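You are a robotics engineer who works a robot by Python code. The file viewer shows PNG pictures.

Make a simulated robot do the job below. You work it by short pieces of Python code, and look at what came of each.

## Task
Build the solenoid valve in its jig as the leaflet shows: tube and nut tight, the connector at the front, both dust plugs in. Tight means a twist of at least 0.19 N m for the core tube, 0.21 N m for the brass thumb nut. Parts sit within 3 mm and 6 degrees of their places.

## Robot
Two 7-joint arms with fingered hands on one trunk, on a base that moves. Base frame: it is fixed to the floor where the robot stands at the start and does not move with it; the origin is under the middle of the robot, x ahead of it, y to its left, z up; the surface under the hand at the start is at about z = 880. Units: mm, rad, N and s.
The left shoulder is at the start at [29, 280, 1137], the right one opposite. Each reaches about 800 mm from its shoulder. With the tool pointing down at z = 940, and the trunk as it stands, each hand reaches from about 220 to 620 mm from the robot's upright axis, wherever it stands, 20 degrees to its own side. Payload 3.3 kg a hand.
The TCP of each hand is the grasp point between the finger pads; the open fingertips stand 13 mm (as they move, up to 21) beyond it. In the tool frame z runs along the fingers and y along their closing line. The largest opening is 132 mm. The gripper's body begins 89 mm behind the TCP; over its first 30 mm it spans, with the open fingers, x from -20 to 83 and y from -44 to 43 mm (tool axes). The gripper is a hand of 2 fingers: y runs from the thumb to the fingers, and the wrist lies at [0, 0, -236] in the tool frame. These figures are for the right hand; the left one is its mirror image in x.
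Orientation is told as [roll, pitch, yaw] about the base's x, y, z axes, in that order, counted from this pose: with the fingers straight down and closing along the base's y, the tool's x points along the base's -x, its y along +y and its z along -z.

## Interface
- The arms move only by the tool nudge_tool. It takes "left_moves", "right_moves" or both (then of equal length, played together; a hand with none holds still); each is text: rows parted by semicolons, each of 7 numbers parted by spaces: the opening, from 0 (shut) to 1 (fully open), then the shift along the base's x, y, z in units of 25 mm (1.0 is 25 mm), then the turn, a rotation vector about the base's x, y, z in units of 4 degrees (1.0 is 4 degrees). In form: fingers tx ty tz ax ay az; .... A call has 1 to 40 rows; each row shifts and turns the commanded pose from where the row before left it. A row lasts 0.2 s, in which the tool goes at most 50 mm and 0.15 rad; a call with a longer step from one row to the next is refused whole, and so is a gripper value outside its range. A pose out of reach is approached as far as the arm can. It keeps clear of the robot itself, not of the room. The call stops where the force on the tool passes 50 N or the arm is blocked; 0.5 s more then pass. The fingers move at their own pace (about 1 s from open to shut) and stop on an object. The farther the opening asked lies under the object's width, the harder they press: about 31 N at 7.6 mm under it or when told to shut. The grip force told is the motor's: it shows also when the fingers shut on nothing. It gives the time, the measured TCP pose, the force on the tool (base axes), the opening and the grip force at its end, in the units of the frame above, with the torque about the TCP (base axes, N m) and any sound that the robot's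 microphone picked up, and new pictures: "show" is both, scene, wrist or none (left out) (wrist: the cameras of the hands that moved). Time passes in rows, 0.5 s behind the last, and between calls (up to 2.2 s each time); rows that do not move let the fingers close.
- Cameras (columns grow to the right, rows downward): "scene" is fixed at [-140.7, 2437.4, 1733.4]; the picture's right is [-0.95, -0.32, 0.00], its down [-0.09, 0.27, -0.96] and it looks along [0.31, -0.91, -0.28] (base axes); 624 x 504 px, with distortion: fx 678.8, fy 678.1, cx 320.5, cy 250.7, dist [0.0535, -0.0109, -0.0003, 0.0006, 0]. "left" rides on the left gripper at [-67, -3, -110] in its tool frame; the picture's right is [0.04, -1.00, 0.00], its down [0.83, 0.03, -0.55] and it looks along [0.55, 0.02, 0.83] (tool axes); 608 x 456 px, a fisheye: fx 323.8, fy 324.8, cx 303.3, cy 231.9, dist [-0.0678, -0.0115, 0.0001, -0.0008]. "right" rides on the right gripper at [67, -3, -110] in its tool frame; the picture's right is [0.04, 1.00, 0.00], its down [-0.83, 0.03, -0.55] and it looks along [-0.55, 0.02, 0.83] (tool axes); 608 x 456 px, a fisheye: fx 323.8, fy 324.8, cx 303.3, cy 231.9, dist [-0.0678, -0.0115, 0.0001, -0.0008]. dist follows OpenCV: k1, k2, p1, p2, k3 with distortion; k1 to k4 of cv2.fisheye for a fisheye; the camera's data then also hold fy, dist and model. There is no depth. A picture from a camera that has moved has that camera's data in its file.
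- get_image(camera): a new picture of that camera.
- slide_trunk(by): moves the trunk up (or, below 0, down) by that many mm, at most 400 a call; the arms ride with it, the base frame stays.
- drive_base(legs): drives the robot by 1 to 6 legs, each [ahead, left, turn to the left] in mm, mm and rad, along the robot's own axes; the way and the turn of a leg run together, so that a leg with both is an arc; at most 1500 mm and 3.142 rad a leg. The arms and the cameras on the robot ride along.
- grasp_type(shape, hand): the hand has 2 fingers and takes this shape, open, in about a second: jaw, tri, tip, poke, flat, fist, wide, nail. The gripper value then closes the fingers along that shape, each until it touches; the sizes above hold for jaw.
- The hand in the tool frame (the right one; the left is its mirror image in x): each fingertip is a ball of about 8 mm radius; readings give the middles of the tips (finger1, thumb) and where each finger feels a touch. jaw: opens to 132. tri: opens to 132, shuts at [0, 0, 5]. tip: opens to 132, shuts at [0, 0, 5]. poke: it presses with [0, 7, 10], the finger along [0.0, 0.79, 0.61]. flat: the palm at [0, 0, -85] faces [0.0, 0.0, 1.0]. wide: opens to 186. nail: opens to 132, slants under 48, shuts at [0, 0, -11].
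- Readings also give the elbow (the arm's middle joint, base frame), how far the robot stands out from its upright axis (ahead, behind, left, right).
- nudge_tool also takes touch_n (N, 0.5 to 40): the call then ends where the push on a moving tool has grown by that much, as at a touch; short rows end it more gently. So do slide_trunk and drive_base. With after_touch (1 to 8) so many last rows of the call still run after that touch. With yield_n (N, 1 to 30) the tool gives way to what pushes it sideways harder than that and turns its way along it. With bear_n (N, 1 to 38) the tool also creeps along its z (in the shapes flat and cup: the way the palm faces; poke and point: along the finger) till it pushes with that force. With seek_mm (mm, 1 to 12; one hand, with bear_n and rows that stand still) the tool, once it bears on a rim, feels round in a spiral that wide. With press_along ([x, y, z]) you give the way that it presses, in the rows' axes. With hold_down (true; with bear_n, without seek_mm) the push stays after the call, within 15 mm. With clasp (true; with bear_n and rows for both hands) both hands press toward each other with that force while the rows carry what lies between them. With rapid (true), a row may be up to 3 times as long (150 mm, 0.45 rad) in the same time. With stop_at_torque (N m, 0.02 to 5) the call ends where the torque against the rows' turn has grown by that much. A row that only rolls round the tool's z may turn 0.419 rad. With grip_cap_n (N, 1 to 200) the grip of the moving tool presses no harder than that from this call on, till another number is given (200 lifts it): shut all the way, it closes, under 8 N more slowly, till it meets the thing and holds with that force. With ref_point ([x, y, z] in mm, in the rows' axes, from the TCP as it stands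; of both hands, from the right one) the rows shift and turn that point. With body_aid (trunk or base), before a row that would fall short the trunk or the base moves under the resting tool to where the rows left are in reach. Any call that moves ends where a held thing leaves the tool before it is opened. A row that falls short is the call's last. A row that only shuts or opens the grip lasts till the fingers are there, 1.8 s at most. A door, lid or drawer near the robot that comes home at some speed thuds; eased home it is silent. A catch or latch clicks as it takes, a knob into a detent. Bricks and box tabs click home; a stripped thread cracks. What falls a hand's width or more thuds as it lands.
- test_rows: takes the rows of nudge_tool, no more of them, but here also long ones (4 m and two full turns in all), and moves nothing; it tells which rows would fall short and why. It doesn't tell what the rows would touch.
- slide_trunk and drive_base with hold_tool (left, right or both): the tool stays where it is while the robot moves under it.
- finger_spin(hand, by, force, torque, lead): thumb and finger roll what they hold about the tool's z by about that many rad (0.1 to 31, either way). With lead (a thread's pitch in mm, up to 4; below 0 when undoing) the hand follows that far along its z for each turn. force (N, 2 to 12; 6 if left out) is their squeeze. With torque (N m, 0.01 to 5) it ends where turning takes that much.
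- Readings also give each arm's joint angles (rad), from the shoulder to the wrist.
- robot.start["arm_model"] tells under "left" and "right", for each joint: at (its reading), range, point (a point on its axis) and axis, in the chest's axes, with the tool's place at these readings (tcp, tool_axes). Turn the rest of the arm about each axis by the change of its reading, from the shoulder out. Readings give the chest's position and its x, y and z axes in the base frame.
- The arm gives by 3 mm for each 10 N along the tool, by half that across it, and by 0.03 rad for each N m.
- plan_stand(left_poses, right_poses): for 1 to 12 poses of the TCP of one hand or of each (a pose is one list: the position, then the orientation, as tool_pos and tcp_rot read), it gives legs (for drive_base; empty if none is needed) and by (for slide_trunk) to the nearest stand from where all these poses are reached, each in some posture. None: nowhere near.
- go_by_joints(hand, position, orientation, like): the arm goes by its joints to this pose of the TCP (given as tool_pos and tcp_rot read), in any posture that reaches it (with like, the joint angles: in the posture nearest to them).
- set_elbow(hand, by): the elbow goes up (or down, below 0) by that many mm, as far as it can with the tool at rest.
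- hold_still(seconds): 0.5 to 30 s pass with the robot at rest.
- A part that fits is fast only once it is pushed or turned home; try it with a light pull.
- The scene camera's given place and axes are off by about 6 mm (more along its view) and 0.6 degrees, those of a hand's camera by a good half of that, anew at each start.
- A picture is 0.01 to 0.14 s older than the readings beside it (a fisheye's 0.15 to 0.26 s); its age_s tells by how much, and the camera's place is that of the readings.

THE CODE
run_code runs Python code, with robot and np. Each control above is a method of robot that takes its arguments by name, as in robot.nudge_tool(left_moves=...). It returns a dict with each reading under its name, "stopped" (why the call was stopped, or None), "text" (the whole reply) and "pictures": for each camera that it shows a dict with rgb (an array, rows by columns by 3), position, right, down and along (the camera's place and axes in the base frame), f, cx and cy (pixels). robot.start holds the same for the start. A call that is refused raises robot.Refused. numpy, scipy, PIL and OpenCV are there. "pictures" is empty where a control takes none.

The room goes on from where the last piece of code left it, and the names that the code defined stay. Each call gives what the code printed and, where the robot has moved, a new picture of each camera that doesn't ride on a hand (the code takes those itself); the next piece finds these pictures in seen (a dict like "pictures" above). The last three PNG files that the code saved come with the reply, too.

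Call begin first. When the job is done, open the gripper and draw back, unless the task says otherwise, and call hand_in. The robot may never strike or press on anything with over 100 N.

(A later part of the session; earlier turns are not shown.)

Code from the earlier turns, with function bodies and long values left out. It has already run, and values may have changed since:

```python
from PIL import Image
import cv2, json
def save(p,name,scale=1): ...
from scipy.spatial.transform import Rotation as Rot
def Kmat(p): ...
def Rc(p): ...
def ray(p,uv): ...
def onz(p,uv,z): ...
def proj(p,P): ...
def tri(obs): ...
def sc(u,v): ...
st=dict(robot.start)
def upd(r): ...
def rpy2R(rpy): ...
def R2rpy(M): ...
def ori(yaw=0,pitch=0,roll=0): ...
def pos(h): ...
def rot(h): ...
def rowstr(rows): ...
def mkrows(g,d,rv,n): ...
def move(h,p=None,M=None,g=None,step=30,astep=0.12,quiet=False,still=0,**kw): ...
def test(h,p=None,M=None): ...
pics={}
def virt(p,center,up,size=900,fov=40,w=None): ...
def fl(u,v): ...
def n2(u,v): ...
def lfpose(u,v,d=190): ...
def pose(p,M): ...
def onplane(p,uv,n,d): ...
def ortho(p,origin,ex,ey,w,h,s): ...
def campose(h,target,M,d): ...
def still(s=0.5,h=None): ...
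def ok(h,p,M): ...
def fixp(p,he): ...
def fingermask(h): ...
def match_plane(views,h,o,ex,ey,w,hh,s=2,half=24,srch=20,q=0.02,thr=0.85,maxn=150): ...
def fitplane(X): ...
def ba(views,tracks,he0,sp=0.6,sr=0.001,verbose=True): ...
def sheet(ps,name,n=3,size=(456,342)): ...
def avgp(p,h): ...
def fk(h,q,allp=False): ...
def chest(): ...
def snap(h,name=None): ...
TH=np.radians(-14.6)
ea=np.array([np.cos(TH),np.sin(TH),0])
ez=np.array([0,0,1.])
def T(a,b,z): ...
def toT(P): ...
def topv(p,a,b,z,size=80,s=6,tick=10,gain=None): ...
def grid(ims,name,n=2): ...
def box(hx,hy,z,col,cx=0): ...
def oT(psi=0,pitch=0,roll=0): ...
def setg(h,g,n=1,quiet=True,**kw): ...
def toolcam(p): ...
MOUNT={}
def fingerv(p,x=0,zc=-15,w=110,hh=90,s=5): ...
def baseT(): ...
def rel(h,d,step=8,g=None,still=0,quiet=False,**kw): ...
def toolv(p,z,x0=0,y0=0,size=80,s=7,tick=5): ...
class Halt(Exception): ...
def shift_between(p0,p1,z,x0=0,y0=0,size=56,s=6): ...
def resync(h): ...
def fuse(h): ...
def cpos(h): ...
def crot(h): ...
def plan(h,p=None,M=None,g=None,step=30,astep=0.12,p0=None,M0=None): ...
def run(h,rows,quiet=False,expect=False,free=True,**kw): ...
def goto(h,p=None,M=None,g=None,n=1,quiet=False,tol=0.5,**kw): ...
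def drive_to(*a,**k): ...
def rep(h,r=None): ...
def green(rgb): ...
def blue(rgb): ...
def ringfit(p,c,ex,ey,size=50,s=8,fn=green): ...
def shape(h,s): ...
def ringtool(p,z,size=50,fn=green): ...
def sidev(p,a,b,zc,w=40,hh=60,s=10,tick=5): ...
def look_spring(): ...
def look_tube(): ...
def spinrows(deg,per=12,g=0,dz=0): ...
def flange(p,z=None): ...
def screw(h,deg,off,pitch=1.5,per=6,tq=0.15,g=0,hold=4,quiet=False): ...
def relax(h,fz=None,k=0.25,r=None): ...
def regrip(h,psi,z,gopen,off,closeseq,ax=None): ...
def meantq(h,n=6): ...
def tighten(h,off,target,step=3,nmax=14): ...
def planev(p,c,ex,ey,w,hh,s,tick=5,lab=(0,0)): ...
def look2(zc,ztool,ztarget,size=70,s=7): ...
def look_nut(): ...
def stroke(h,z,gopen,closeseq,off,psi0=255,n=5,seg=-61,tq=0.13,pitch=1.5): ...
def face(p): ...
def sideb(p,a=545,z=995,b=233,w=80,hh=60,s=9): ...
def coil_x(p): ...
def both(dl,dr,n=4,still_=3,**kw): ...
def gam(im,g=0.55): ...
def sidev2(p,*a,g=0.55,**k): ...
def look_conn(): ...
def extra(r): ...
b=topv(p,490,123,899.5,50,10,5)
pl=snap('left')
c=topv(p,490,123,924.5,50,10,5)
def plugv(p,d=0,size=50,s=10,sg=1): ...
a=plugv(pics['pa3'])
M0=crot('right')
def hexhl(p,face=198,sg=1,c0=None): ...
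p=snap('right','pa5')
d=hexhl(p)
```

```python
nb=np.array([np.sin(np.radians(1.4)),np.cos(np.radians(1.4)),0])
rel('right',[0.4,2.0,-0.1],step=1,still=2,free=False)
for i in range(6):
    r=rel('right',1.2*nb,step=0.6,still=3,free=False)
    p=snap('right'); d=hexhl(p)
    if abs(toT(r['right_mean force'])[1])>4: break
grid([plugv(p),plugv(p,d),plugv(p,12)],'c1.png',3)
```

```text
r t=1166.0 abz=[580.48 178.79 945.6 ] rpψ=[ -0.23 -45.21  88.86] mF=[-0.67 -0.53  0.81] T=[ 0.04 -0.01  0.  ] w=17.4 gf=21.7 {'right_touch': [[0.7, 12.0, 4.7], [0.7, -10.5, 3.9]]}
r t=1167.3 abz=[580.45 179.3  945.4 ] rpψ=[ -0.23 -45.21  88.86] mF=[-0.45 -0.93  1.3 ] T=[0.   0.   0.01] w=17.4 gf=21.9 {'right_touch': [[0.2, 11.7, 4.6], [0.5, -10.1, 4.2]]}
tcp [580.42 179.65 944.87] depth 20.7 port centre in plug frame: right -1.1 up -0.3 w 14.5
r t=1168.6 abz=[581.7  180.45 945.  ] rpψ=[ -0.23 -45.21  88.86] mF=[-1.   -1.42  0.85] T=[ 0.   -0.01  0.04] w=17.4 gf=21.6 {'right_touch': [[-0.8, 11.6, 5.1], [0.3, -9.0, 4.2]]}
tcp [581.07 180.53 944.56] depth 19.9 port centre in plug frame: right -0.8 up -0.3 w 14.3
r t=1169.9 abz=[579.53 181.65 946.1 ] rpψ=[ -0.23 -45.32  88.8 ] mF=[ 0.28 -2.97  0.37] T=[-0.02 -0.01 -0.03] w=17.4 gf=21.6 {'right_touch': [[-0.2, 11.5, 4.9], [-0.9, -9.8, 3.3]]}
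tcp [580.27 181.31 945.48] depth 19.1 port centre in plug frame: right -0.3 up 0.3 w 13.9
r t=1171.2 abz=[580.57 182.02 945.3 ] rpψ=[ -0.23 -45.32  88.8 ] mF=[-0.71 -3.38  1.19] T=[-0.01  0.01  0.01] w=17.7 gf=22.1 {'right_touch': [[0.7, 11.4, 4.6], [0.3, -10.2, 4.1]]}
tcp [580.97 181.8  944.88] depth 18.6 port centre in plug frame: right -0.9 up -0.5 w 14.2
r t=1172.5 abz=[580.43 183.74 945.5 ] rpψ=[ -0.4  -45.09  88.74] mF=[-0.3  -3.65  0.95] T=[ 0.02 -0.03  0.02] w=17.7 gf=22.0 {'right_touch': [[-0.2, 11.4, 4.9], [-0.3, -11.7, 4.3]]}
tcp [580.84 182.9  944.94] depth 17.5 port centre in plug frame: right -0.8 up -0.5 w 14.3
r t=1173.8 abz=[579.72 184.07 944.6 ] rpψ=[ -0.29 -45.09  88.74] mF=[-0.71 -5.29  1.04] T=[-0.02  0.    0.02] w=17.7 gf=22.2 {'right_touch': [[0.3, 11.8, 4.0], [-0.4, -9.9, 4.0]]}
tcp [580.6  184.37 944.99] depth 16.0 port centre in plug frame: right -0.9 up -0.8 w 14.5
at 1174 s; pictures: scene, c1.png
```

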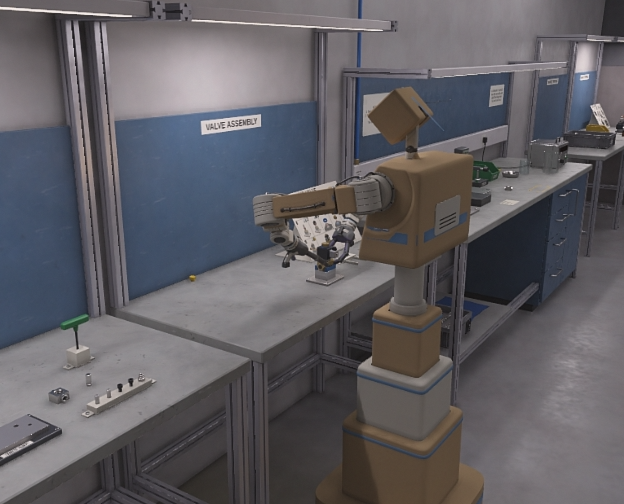

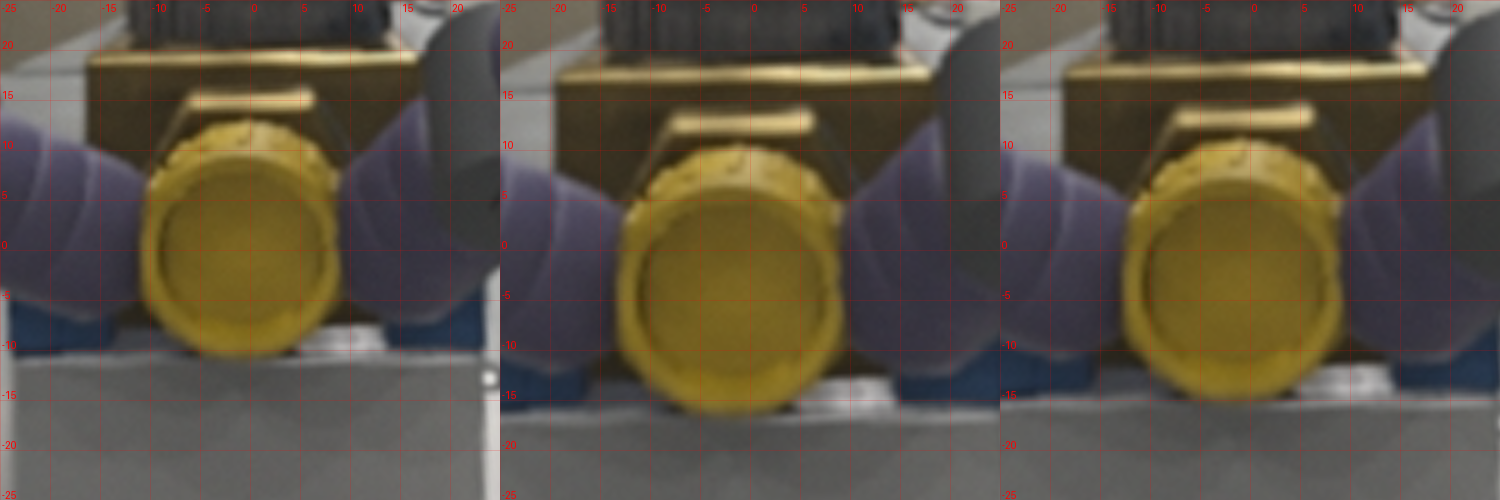

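```python
for i in range(6):
    r=rel('right',1.1*nb,step=0.6,still=3,free=False)
    p=snap('right'); d=hexhl(p)
    if r.get('heard') or abs(toT(r['right_mean force'])[1])>11: break
grid([plugv(p),plugv(p,d),plugv(p,12)],'c1.png',3)
```

```text
r t=1175.1 abz=[579.74 184.39 944.2 ] rpψ=[ -0.29 -45.09  88.74] mF=[-0.68 -5.39  0.61] T=[0.   0.02 0.  ] w=17.8 gf=21.8 {'right_touch': [[0.4, 12.3, 4.5], [-0.3, -10.3, 4.0]]}
tcp [580.62 184.68 944.59] depth 15.7 port centre in plug frame: right -0.8 up -0.7 w 14.5
r t=1176.1 abz=[581.15 186.51 945.6 ] rpψ=[ -0.29 -45.09  88.74] mF=[-1.22 -4.76  1.13] T=[-0.03 -0.02  0.02] w=17.8 gf=22.1 {'right_touch': [[1.2, 12.7, 4.0], [0.3, -9.9, 3.4]], 'heard': 'snap'}
tcp [581.63 186.76 945.29] depth 13.6 port centre in plug frame: right -0.7 up -0.5 w 13.8
at 1176 s; pictures: scene, c1.png
```

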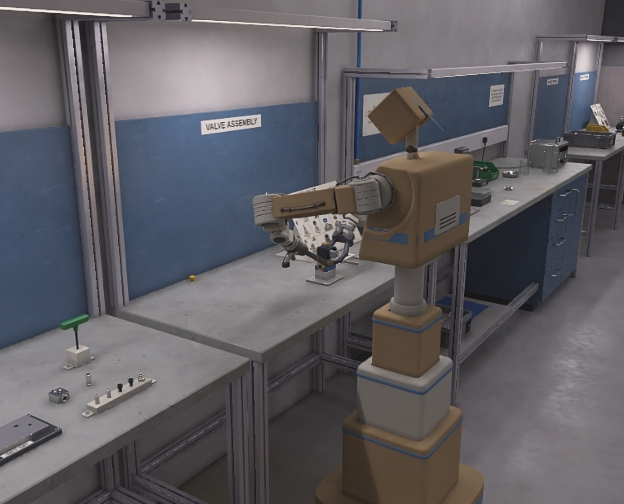

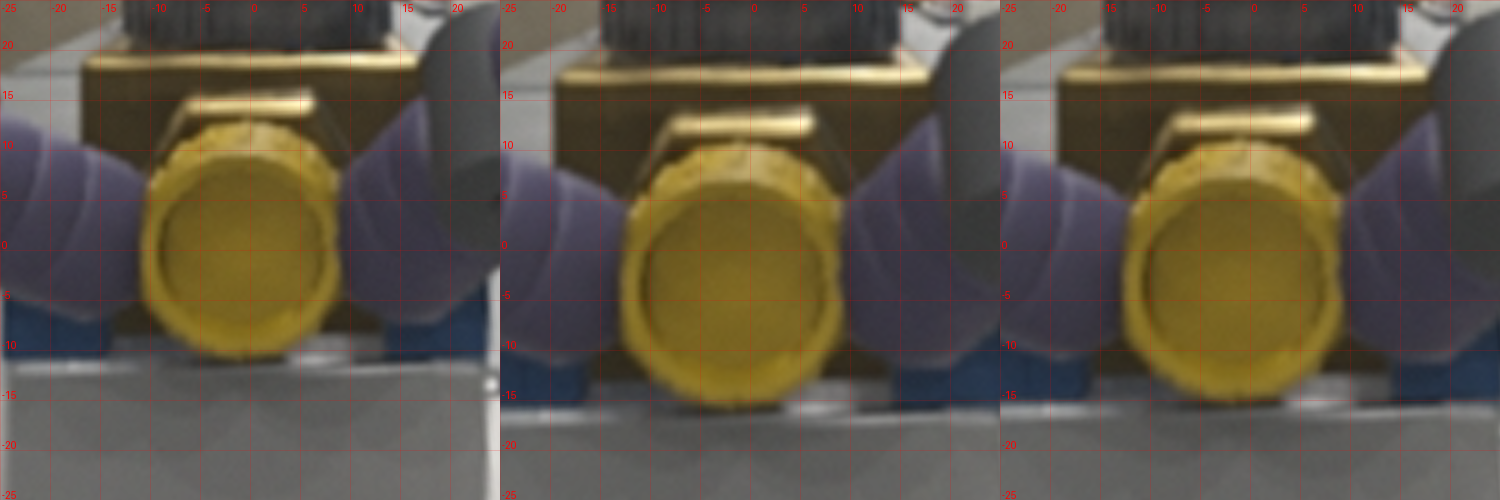

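```python
for i in range(4):
    r=rel('right',1.0*nb,step=0.5,still=3,free=False)
    p=snap('right'); d=hexhl(p)
    if abs(toT(r['right_mean force'])[1])>8.5: break
for i in range(8):
    r=rel('right',-1.0*nb,step=0.5,still=3,free=False)
    p=snap('right'); d=hexhl(p)
    if toT(r['right_mean force'])[1]>1.8: break
```

```text
r t=1177.2 abz=[581.12 187.02 945.4 ] rpψ=[ -0.29 -45.09  88.74] mF=[-0.71 -5.64  1.92] T=[0.01 0.03 0.04] w=17.8 gf=21.5 {'right_touch': [[0.0, 11.9, 5.1], [-0.1, -10.1, 3.4]]}
tcp [581.6  187.27 945.04] depth 13.1 port centre in plug frame: right -0.8 up -0.6 w 14.0
r t=1178.3 abz=[580.54 187.28 944.6 ] rpψ=[  0.   -44.98  88.68] mF=[-2.14 -7.29  2.58] T=[0.01 0.   0.03] w=17.9 gf=21.4 {'right_touch': [[-0.5, 12.1, 5.4], [0.4, -9.7, 3.6]]}
tcp [581.05 187.56 944.59] depth 12.8 port centre in plug frame: right -1.0 up -0.6 w 14.2
r t=1179.4 abz=[580.49 187.48 944.7 ] rpψ=[ -0.11 -44.92  88.8 ] mF=[-1.34 -9.34  1.59] T=[-0.06 -0.04  0.13] w=18.0 gf=22.1 {'right_touch': [[-1.2, 12.8, 4.7], [0.1, -11.5, 4.8]]}
tcp [580.78 187.37 944.77] depth 13.0 port centre in plug frame: right -0.8 up -0.6 w 14.1
r t=1180.5 abz=[580.49 187.48 944.6 ] rpψ=[ -0.23 -44.92  88.8 ] mF=[-2.56 -8.82  3.01] T=[-0.    0.01  0.07] w=18.0 gf=22.0 {'right_touch': [[-0.5, 11.9, 5.4], [0.0, -10.0, 4.2]]}
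tcp [580.99 187.36 944.57] depth 13.1 port centre in plug frame: right -0.9 up -0.6 w 14.2
r t=1181.6 abz=[580.51 187.38 944.6 ] rpψ=[ -0.23 -45.15  88.86] mF=[-1.9  -5.66  2.99] T=[ 0.   -0.01  0.09] w=18.0 gf=21.8 {'right_touch': [[-1.0, 12.8, 5.4], [-0.2, -10.9, 3.6]]}
tcp [581.69 187.45 944.59] depth 12.9 port centre in plug frame: right -0.8 up -0.6 w 14.1
r t=1182.8 abz=[580.25 187.21 944.9 ] rpψ=[ -0.34 -45.15  88.86] mF=[-0.29 -3.98  0.49] T=[-0.03  0.    0.03] w=17.8 gf=22.3 {'right_touch': [[0.0, 12.1, 5.3], [0.0, -10.7, 3.9]]}
tcp [581.47 187.31 944.89] depth 13.1 port centre in plug frame: right -0.6 up -0.6 w 14.0
r t=1183.9 abz=[580.27 187.11 945.  ] rpψ=[ -0.23 -45.15  88.86] mF=[-0.35 -2.33 -0.71] T=[ 0.01 -0.01  0.  ] w=17.7 gf=22.1 {'right_touch': [[0.0, 11.5, 4.4], [1.0, -11.5, 3.9]]}
tcp [581.41 187.16 944.95] depth 13.2 port centre in plug frame: right -0.8 up -0.7 w 14.3
r t=1185.0 abz=[580.39 187.04 944.9 ] rpψ=[ -0.23 -45.26  88.8 ] mF=[-2.15 -0.89  1.23] T=[ 0.02 -0.01  0.02] w=17.8 gf=22.5 {'right_touch': [[0.3, 11.9, 4.7], [0.6, -11.0, 4.9]]}
tcp [580.35 186.67 944.82] depth 13.7 port centre in plug frame: right -0.6 up -0.5 w 14.0
r t=1186.1 abz=[580.44 186.85 945.1 ] rpψ=[ -0.23 -45.26  88.8 ] mF=[-1.33  2.52 -0.42] T=[ 0.02 -0.04  0.01] w=17.7 gf=21.8 {'right_touch': [[-0.8, 11.8, 5.3], [-0.4, -11.6, 3.6]]}
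tcp [580.42 186.43 945.07] depth 14.0 port centre in plug frame: right -0.7 up -0.3 w 14.4
at 1186 s; pictures: scene
```

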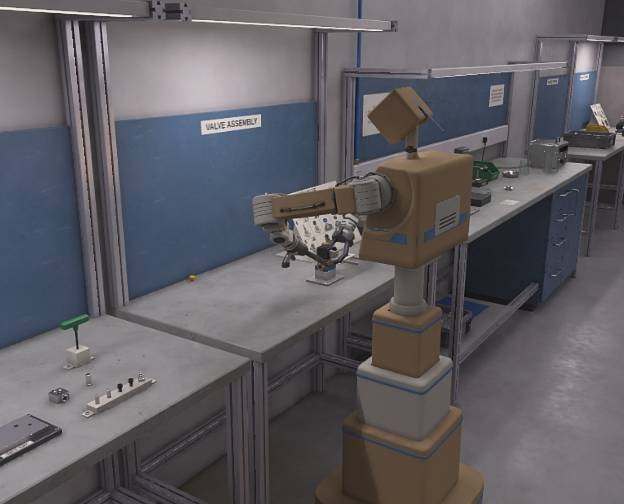

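```python
rel('right',3.5*nb,step=0.7,still=3,free=False)
rel('right',-2.5*nb,step=0.7,still=3,free=False)
run('right',[[0.26,0,0,0,0,0,0]]*4,grip_cap_n=200)
rel('right',[0,-30,12],step=5,still=1)
setg('right',0.6,2)
goto('right',T(545,140,975),oT(60,-45),n=0)
p=snap('right','plugA_in')
grid([p['rgb']],'c2.png',1)
grid([sidev2(p,580,195,945,70,60,10)],'c1.png',1)
```

```text
r t=1188.0 abz=[580.81 187.04 945.1 ] rpψ=[ -0.06 -45.15  88.68] mF=[-2.36 -5.05  1.73] T=[0.01 0.01 0.08] w=17.4 gf=22.2 {'right_touch': [[-0.9, 12.1, 5.0], [0.5, -9.5, 3.8]]}
r t=1189.7 abz=[580.57 186.77 945.1 ] rpψ=[ -0.29 -45.21  88.91] mF=[-0.14  0.25  1.26] T=[0.   0.02 0.04] w=17.4 gf=22.0 {'right_touch': [[-0.5, 11.6, 5.1], [-0.5, -10.9, 4.3]]}
r t=1191.2 abz=[580.54 187.28 945.  ] rpψ=[ -0.29 -45.21  88.91] mF=[-0.05  0.03  0.41] T=[-0.    0.01  0.02] w=34.9 gf=0.0
r t=1192.9 abz=[581.52 156.95 956.4 ] rpψ=[ -0.34 -45.21  88.91] F=[ 0.8  0.1 -0.3] T=[0.01 0.01 0.02] w=34.9 gf=0.0
r t=1195.6 abz=[544.89 140.07 974.9 ] rpψ=[  0.17 -44.92  59.86] mF=[-0.05 -0.25  0.14] T=[ 0.01 -0.04  0.02] w=78.5 gf=0.1
at 1196 s; pictures: scene, c2.png, c1.png
```

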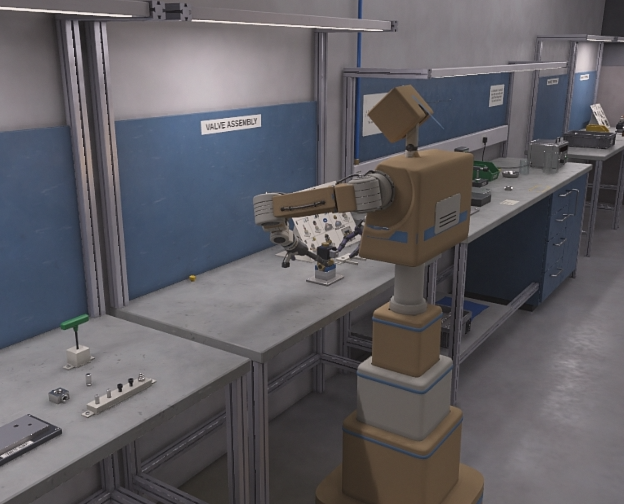

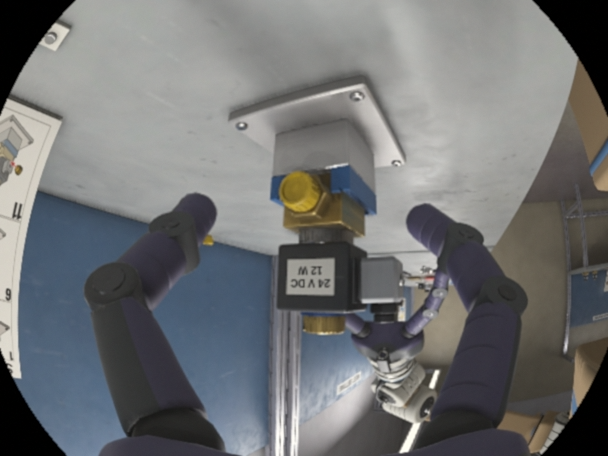

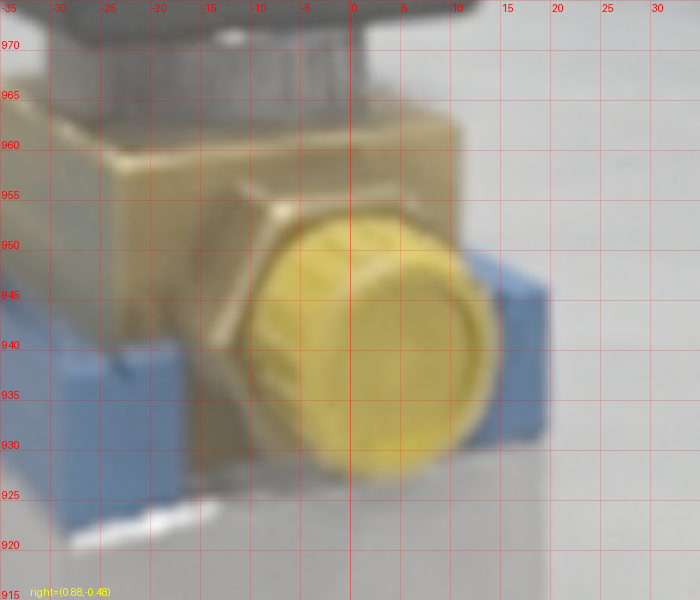

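```python
s=snap('scene')
def ray_scene(p,u,v,z):
    K=np.array([[678.8,0,320.5],[0,678.1,250.7],[0,0,1]]); x=cv2.undistortPoints(np.array([[[u,v]]],float),K,np.array([0.0535,-0.0109,-0.0003,0.0006,0]))[0,0]
    d=np.array(p['right'])*x[0]+np.array(p['down'])*x[1]+np.array(p['along']); c=np.array(p['position']); return toT(c+d*(z-c[2])/d[2])
for uv in [(258,350),(117,307),(192,279),(250,358)]: print(uv,ray_scene(s,*uv,881))
Image.fromarray(cv2.resize(s['rgb'],None,fx=2.5,fy=2.5,interpolation=cv2.INTER_CUBIC)).save('c1.png')
print(st['robot x, y, heading'], st['stands out'])
print(robot.plan_stand(left_poses=[list(T(992,526,897))+[0,np.radians(-45),TH]])['text'])
```

```text
(258, 350) [424.19 873.19 881.  ]
(117, 307) [1054.08  860.51  881.  ]
(192, 279) [1049.11  496.41  881.  ]
(250, 358) [409.38 929.04 881.  ]
[255.3, 291.2, -0.267] [492.0, 291.0, 456.0, 604.0]
legs: [[75.0, 0.0, 0.0], [0.0, 0.0, -0.524]]
by: -100.0
at 1196 s; pictures: scene, c1.png
```

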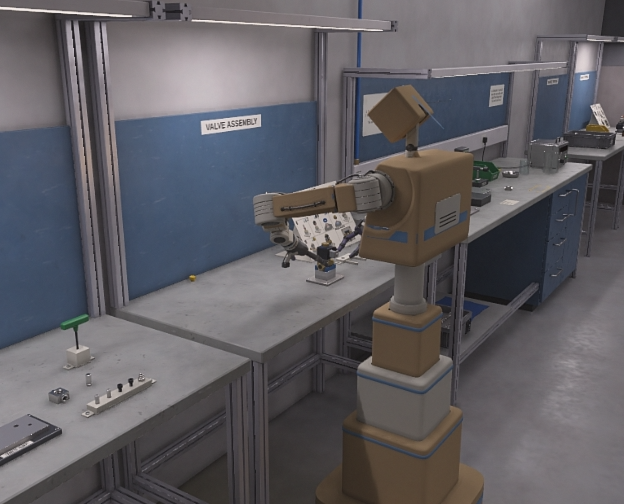

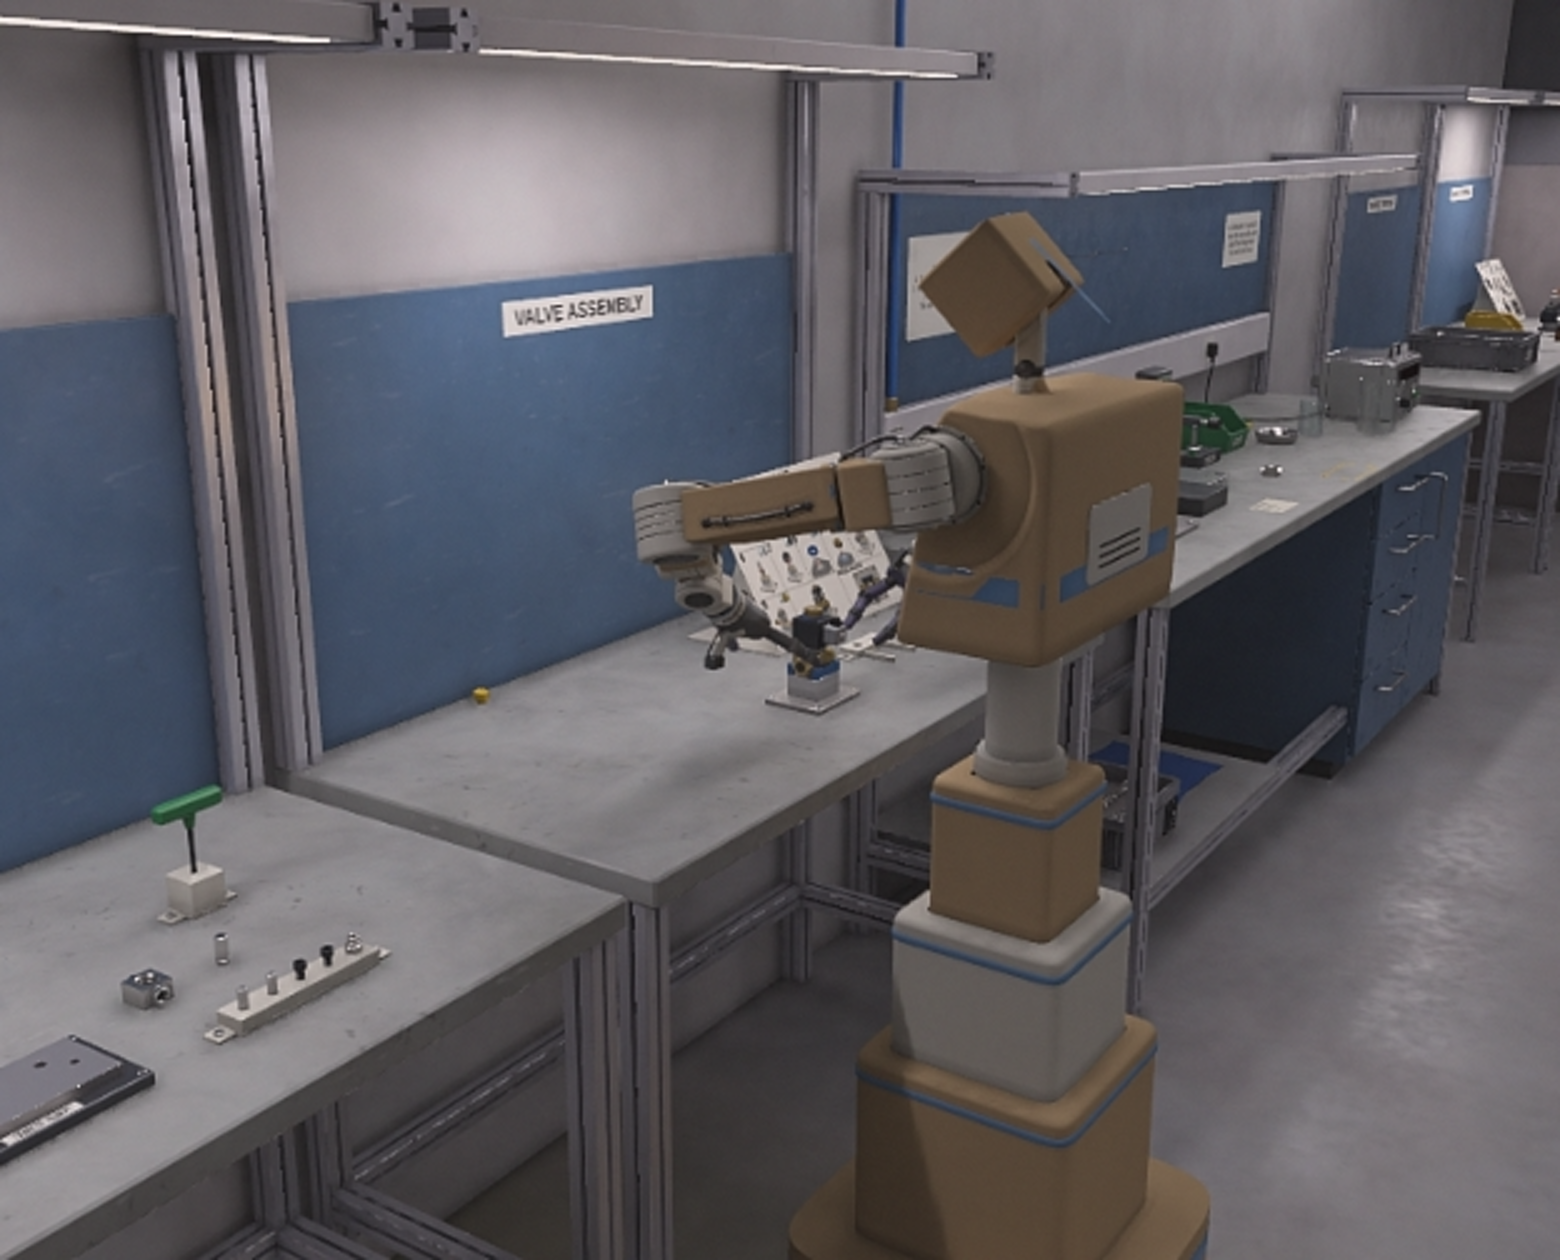

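```python
goto('right',T(510,90,1010),n=0)
print(ok('right',T(470,60,1090),oT(10,0)))
goto('right',T(470,60,1090),oT(10,0),n=0)
goto('left',T(580,450,1040),n=0)
print(ok('left',T(560,700,1080),oT(55,0)))
goto('left',T(560,700,1080),oT(55,0),n=0)
print(st['left_joint angles'],st['right_joint angles'],st['stands out'],toT(st['left_elbow']),toT(st['right_elbow']))
```

```text
r t=1197.1 abz=[ 508.33   91.59 1010.1 ] rpψ=[  0.17 -44.92  59.86] mF=[-0.14  0.44  0.08] T=[ 0.03 -0.03  0.01] w=78.5 gf=0.1
True
r t=1199.7 abz=[ 468.44   60.64 1088.5 ] rpψ=[0.   0.11 9.9 ] mF=[-0.12  0.3   0.07] T=[ 0.01  0.01 -0.02] w=78.5 gf=0.0
l t=1201.6 abz=[ 579.71  451.09 1040.7 ] rpψ=[ 0.4  50.08 90.29] mF=[-0.09  0.17  0.22] T=[-0.01 -0.01 -0.03] w=131.9 gf=0.0
True
l t=1203.9 abz=[ 559.21  700.38 1079.3 ] rpψ=[ 0.17  0.   54.94] mF=[0.15 0.98 0.3 ] T=[ 0.02 -0.04  0.01] w=131.9 gf=0.1
[2.182, 0.791, -2.229, 1.831, -1.271, 0.344, -1.216] [2.197, 0.766, -2.023, 2.306, -1.278, 0.321, 1.299] [458.0, 291.0, 547.0, 534.0] [ 387.94  817.18 1431.4 ] [ 379.5  -121.57 1437.3 ]
at 1204 s; pictures: scene
```

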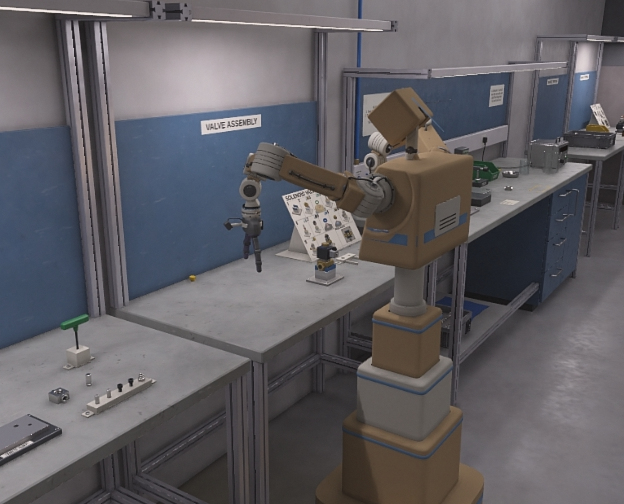

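```python
drive_to(195,430,-55,turn_first=False)
rep('left'); print(st['left_joint angles'],toT(st['left_elbow']),st['stands out'])
print(ok('left',T(790,480,960),oT(0,-45)))
print(ok('left',T(950,526,950),oT(0,-45)))
print(ok('left',T(992,526,897),oT(0,-45)))
```

```text
base [193.91 429.45 -54.33] None {}
l t=1207.8 abz=[ 708.6  327.6 1078. ] rpψ=[0.29 0.06 1.42] F=[-0.2  0.6  0.4] T=[-0.02 -0.01  0.01] w=131.9 gf=0.1
[2.18, 0.789, -2.229, 1.831, -1.271, 0.344, -1.215] [ 696.99  532.07 1429.2 ] [457.0, 308.0, 547.0, 534.0]
left hand would fall short: row 7 (row 7: joint 3, 5 at its end (1 is at the shoulder); short by 9.0 mm and 0.052 rad; another posture of the arm reaches the last pose; with body_aid the robot looks for a place from which the rows are in reach)
False
True
True
at 1208 s; pictures: scene
```

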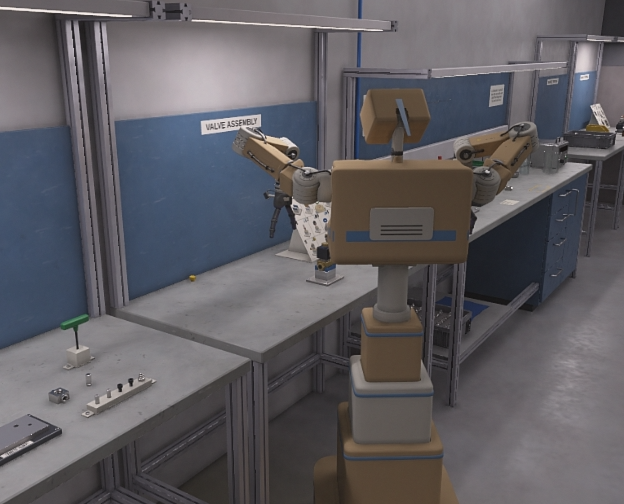

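```python
print(ok('left',T(930,526,950),oT(0,-45)))
goto('left',T(930,526,950),oT(0,-45),g=0.4)
print(st['left_joint angles'],toT(st['left_elbow']))
p=snap('left','pb0')
grid([p['rgb']],'c2.png',1)
grid([topv(p,994,526,899.5,60,10,5),topv(p,1010,526,881,120,5,10)],'c1.png',2)
```

```text
True
l t=1211.9 abz=[929.03 525.14 951.6 ] rpψ=[  0.11 -45.09  -0.07] mF=[ 0.01  0.31 -0.32] T=[ 0.    0.03 -0.02] w=52.7 gf=0.1
[1.651, 1.48, -2.267, 1.822, -0.6, -0.866, -2.089] [ 691.9   706.73 1304.2 ]
at 1212 s; pictures: scene, c2.png, c1.png
```

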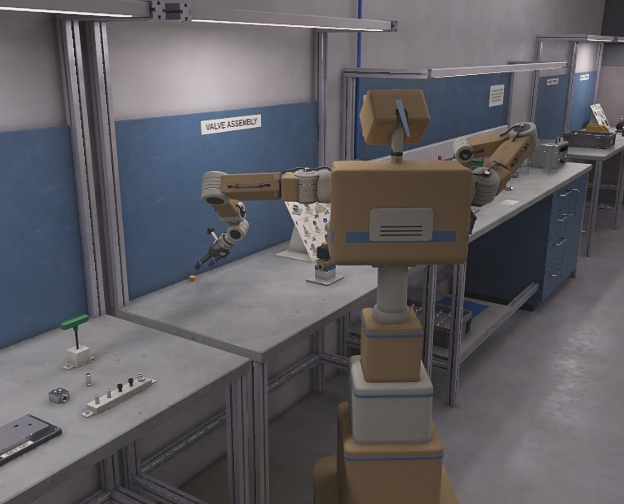

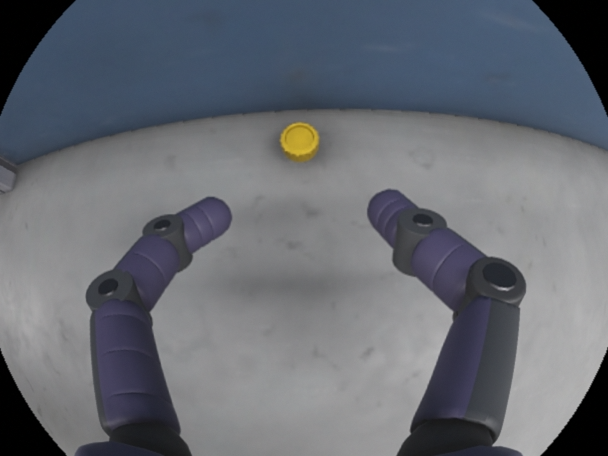

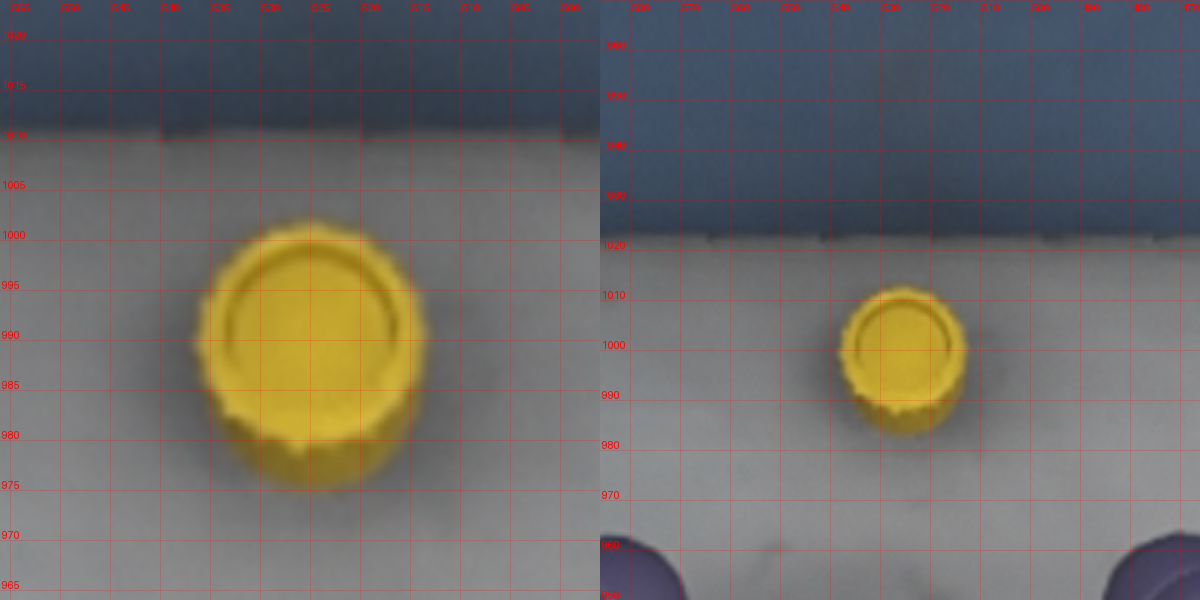

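```python
goto('left',T(975,526,925),oT(0,-45),g=0.27,step=15)
p1=snap('left','pb1')
r=move('left',T(987.5,526,908),oT(0,-45),step=4,touch_n=4,still=2)
p2=snap('left','pb2')
print(st['left_fingertips'], 'cam',toT(p2['position']-p2['R']@MOUNT['left'][0]))
grid([topv(p1,991,526,899.5,60,10,5),topv(p2,991,526,899.5,60,10,5)],'c1.png',2)
```

```text
l t=1213.2 abz=[975.18 525.69 925.7 ] rpψ=[  0.11 -45.09  -0.07] mF=[ 1.   -0.35 -0.7 ] T=[0.03 0.03 0.01] w=35.6 gf=0.0
l t=1215.0 abz=[988.4  525.72 906.6 ] rpψ=[  0.17 -45.09  -0.07] mF=[-0.07  0.14 -0.6 ] T=[-0.01 -0.    0.01] w=35.9 gf=0.1
[[-0.1, 24.3, 4.7], [0.1, -25.6, 4.2]] cam [988.54 526.21 908.05]
at 1215 s; pictures: scene, c1.png
```

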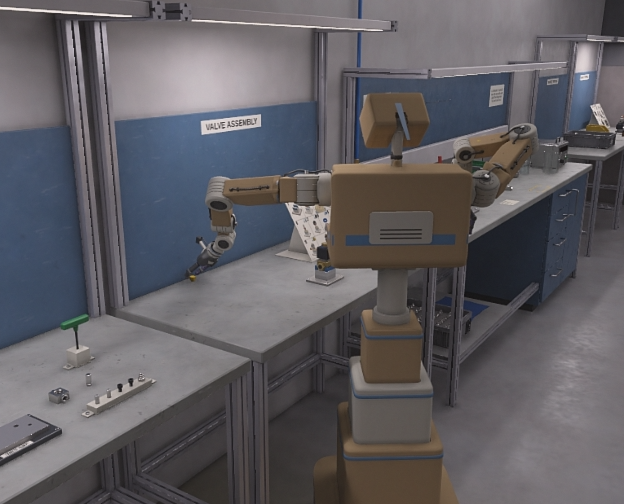

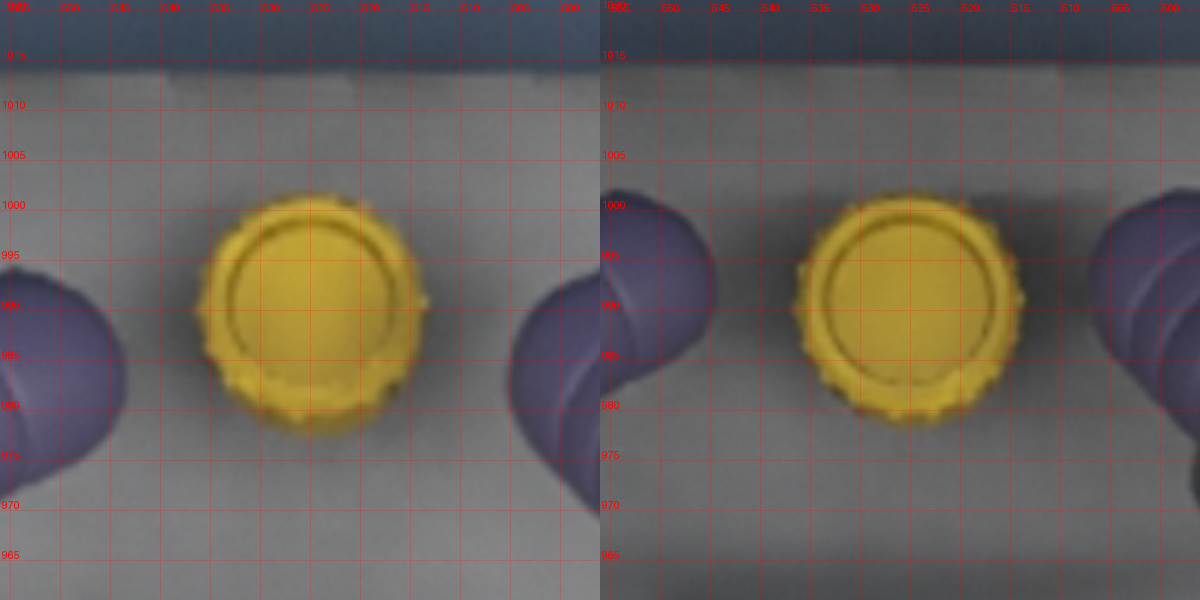

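```python
goto('left',T(987.5,526.2,897.6),oT(0,-45),step=3)
p=snap('left','pb3')
print(st['left_fingertips'], 'cam',toT(p['position']-p['R']@MOUNT['left'][0]))
grid([topv(p,991,526,899.5,60,10,5),topv(p,991,526,894.5,60,10,5),plugv(p,0,60,10,sg=-1)],'c1.png',3)
```

```text
l t=1216.3 abz=[987.35 525.76 898.4 ] rpψ=[  0.17 -45.09  -0.07] mF=[ 0.14  0.03 -0.07] T=[ 0.03 -0.    0.01] w=35.9 gf=0.0
[[-0.1, 24.3, 4.7], [0.1, -25.6, 4.2]] cam [988.3  525.73 898.6 ]
at 1216 s; pictures: scene, c1.png
```

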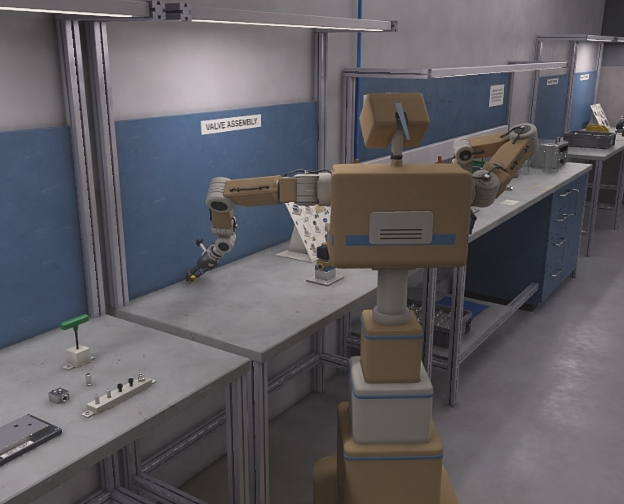

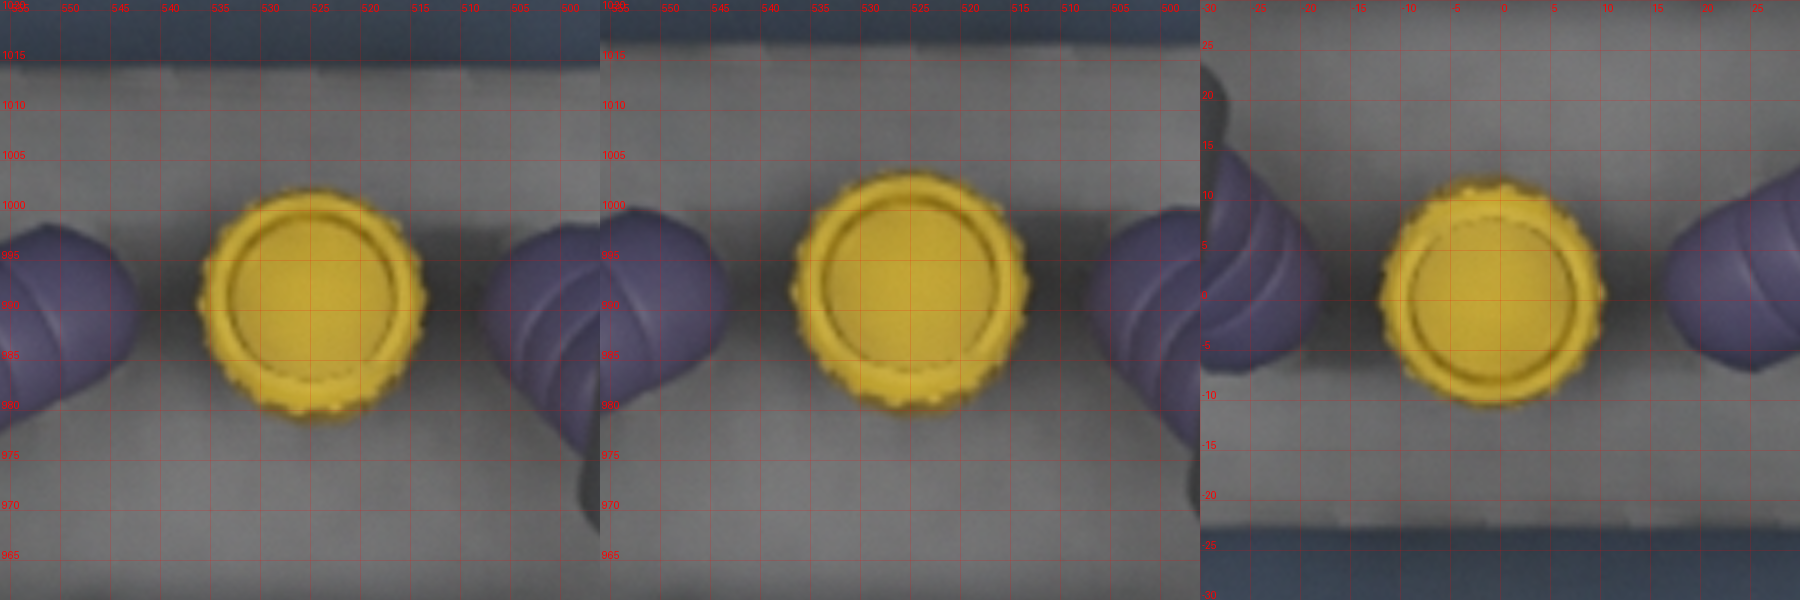

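```python
rel('left',[0.2,0,-0.6],step=0.3,still=2,free=False)
run('left',[[0,0,0,0,0,0,0]]*3,grip_cap_n=6)
p=snap('left'); a=plugv(p,sg=-1)
run('left',[[0,0,0,0,0,0,0]]*3,grip_cap_n=22)
p=snap('left','pb4'); b=plugv(p,sg=-1); print(st['left_fingertips'],'cam',toT(p['position']-p['R']@MOUNT['left'][0]))
rel('left',[0,0,15],step=4,still=1)
rel('left',[-50,0,25],step=12,still=2)
p=snap('left','pb5'); c=plugv(p,sg=-1)
grid([a,b,c],'c1.png',3)
```

```text
l t=1217.4 abz=[988.8  526.96 897.9 ] rpψ=[  0.11 -45.09  -0.07] mF=[ 0.54  0.17 -0.17] T=[0.   0.02 0.01] w=35.9 gf=0.1
l t=1219.0 abz=[988.8  526.96 897.9 ] rpψ=[  0.11 -45.09  -0.07] mF=[0.02 0.01 0.29] T=[-0.04  0.03 -0.02] w=19.1 gf=6.2 {'left_touch': [[-0.2, 11.0, 4.6], [0.1, -10.5, 3.8]]}
l t=1219.7 abz=[988.89 526.99 897.9 ] rpψ=[  0.11 -45.09  -0.07] mF=[-0.02  0.12 -0.2 ] T=[-0.03  0.    0.  ] w=18.2 gf=22.8 {'left_touch': [[-0.5, 11.3, 5.4], [0.5, -11.5, 3.7]]}
[[0.7, 16.1, 5.5], [0.1, -16.0, 4.1]] cam [988.79 526.99 898.55]
l t=1221.0 abz=[988.1  526.47 914.7 ] rpψ=[  0.   -45.03  -0.13] F=[-0.  -0.3 -0.7] T=[ 0.02 -0.01  0.  ] w=18.2 gf=22.3 {'left_touch': [[0.1, 10.4, 5.4], [-0.1, -11.5, 3.8]]}
l t=1222.5 abz=[938.57 526.18 937.1 ] rpψ=[  0.   -45.03  -0.13] mF=[0.05 0.22 0.03] T=[ 0.01 -0.06 -0.02] w=18.2 gf=22.2 {'left_touch': [[-0.5, 11.8, 5.3], [0.0, -10.9, 3.7]]}
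at 1223 s; pictures: scene, c1.png
```

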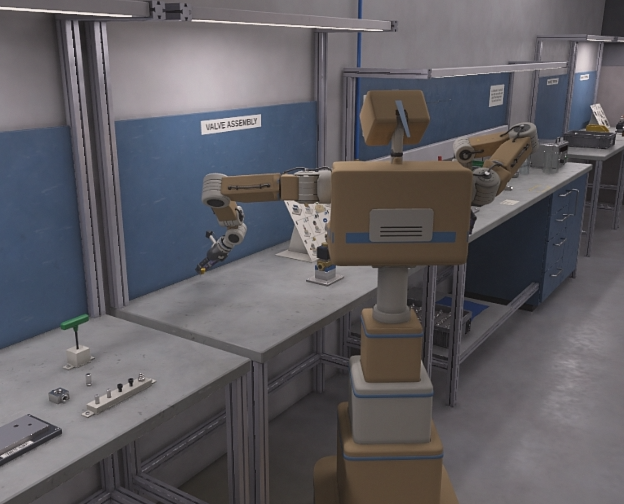

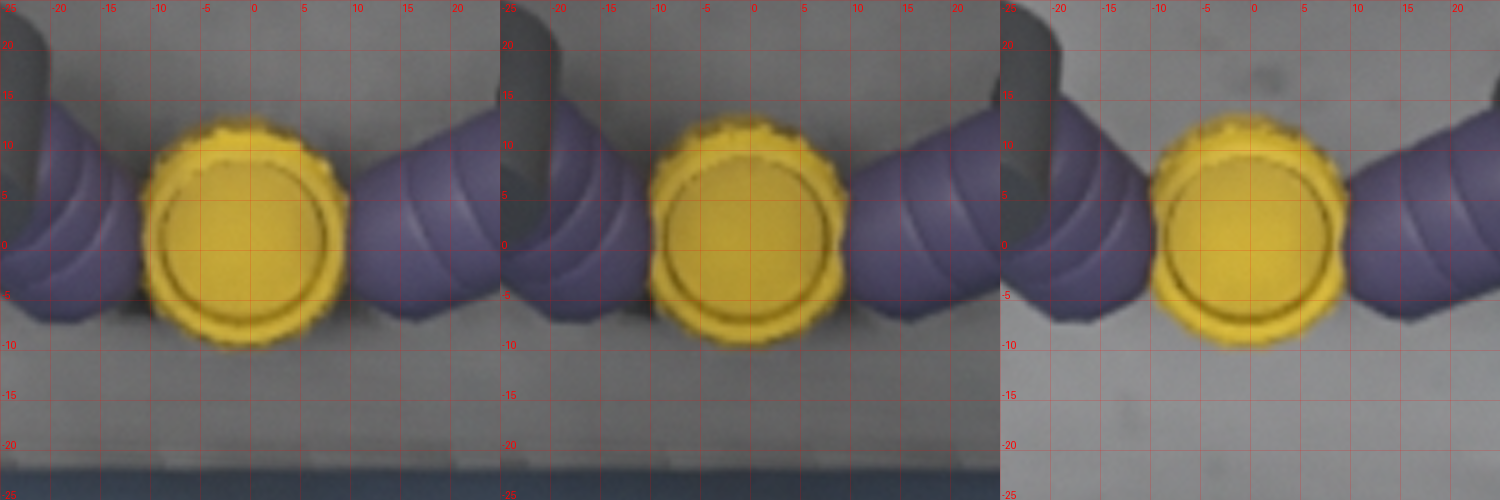

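```python
print(ok('left',T(720,380,1050),oT(10,0)))
goto('left',T(720,380,1050),oT(10,0),n=0)
print(st['left_joint angles'])
drive_to(175,200,0,turn_first=True)
rep('left'); rep('right')
p=snap('left'); grid([plugv(pics['pb5'],sg=-1),plugv(p,sg=-1)],'c1.png',2)
print(ok('left',T(582,350,985),oT(88.6,45)))
print(ok('left',T(582,276,944),oT(88.6,45)))
```

```text
True
l t=1225.9 abz=[ 722.43  379.66 1049.9 ] rpψ=[-0.17  0.   10.13] mF=[-0.47 -0.1   0.15] T=[-0.01 -0.01  0.02] w=17.7 gf=22.2 {'left_touch': [[1.0, 10.7, 5.4], [-0.1, -11.4, 3.9]]}
[2.114, 1.011, -2.155, 1.943, -1.354, 0.209, -1.147]
base [178.42 194.97   0.51] None {'left_touch': [[-0.7, 10.7, 4.4], [-0.5, -11.2, 4.1]]}
l t=1231.0 abz=[ 524.96  600.21 1049.7 ] rpψ=[ 0.17 -0.11 64.68] F=[ 0.7 -0.4 -0.3] T=[ 0.01 -0.02 -0.01] w=17.7 gf=22.0
r t=1231.0 abz=[ 479.21  -79.47 1089.7 ] rpψ=[-0.17  0.11 11.05] F=[-0.   0.9  0.1] T=[ 0.01 -0.01 -0.03] w=78.5 gf=0.0
True
True
at 1231 s; pictures: scene, c1.png
```

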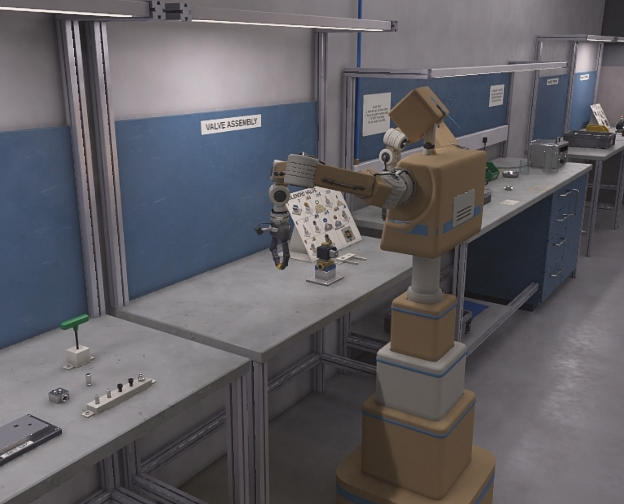

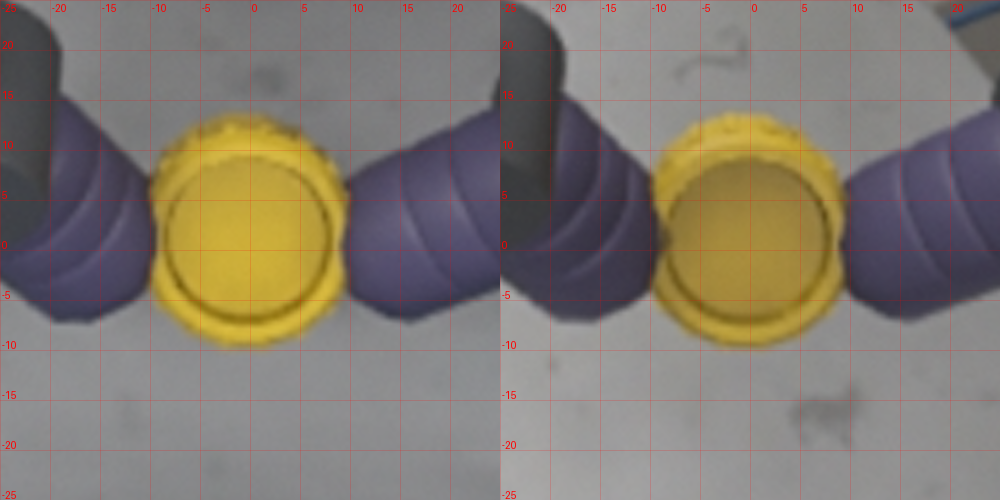

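```python
goto('left',T(582,370,985),oT(88.6,45),n=0)
goto('left',T(582.5,325,950),oT(88.6,45),n=0)
goto('left',T(582.2,300,943.8),oT(88.6,45),step=8)
uL=np.array([.7071,0,.7071]); upL=np.array([.7071,0,-.7071]); c0L=np.array([-3.6,0,0.2])+1.2*uL
def plugvL(p,d=0,size=50,s=10): return plugv(p,d+1.2,size,s,sg=-1)
p=snap('left','pb6'); d=hexhl(p,266,-1,c0L)
print(st['left_joint angles'])
grid([plugvL(p),plugvL(p,d),planev(p,T(581,266,942),-ea,ez,50,50,10,lab=(-581,942))],'c1.png',3)
grid([p['rgb']],'c2.png',1)
```

```text
l t=1233.4 abz=[579.57 369.11 984.9 ] rpψ=[ 0.   45.26 88.63] mF=[ 0.28 -0.98  0.13] T=[ 0.01 -0.03  0.02] w=17.4 gf=21.7 {'left_touch': [[-0.4, 10.9, 5.0], [-0.2, -11.2, 4.1]]}
l t=1234.4 abz=[581.65 323.05 948.8 ] rpψ=[-0.06 45.26 88.63] mF=[ 0.24  0.09 -0.27] T=[-0.02  0.01  0.  ] w=17.4 gf=22.2 {'left_touch': [[-0.4, 11.0, 4.8], [0.2, -11.5, 4.1]]}
l t=1236.2 abz=[582.38 300.81 943.4 ] rpψ=[ 0.29 44.86 88.8 ] mF=[ 0.17 -0.61  0.13] T=[-0.01 -0.01 -0.01] w=17.4 gf=22.2 {'left_touch': [[-0.3, 11.4, 5.5], [-0.5, -11.5, 3.6]]}
tcp [581.63 300.22 943.08] depth 35.4 port centre in plug frame: right 0.2 up 0.8 w 14.3
[1.356, 0.644, -1.841, 1.539, -0.562, 0.347, -0.656]
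at 1236 s; pictures: scene, c1.png, c2.png
```

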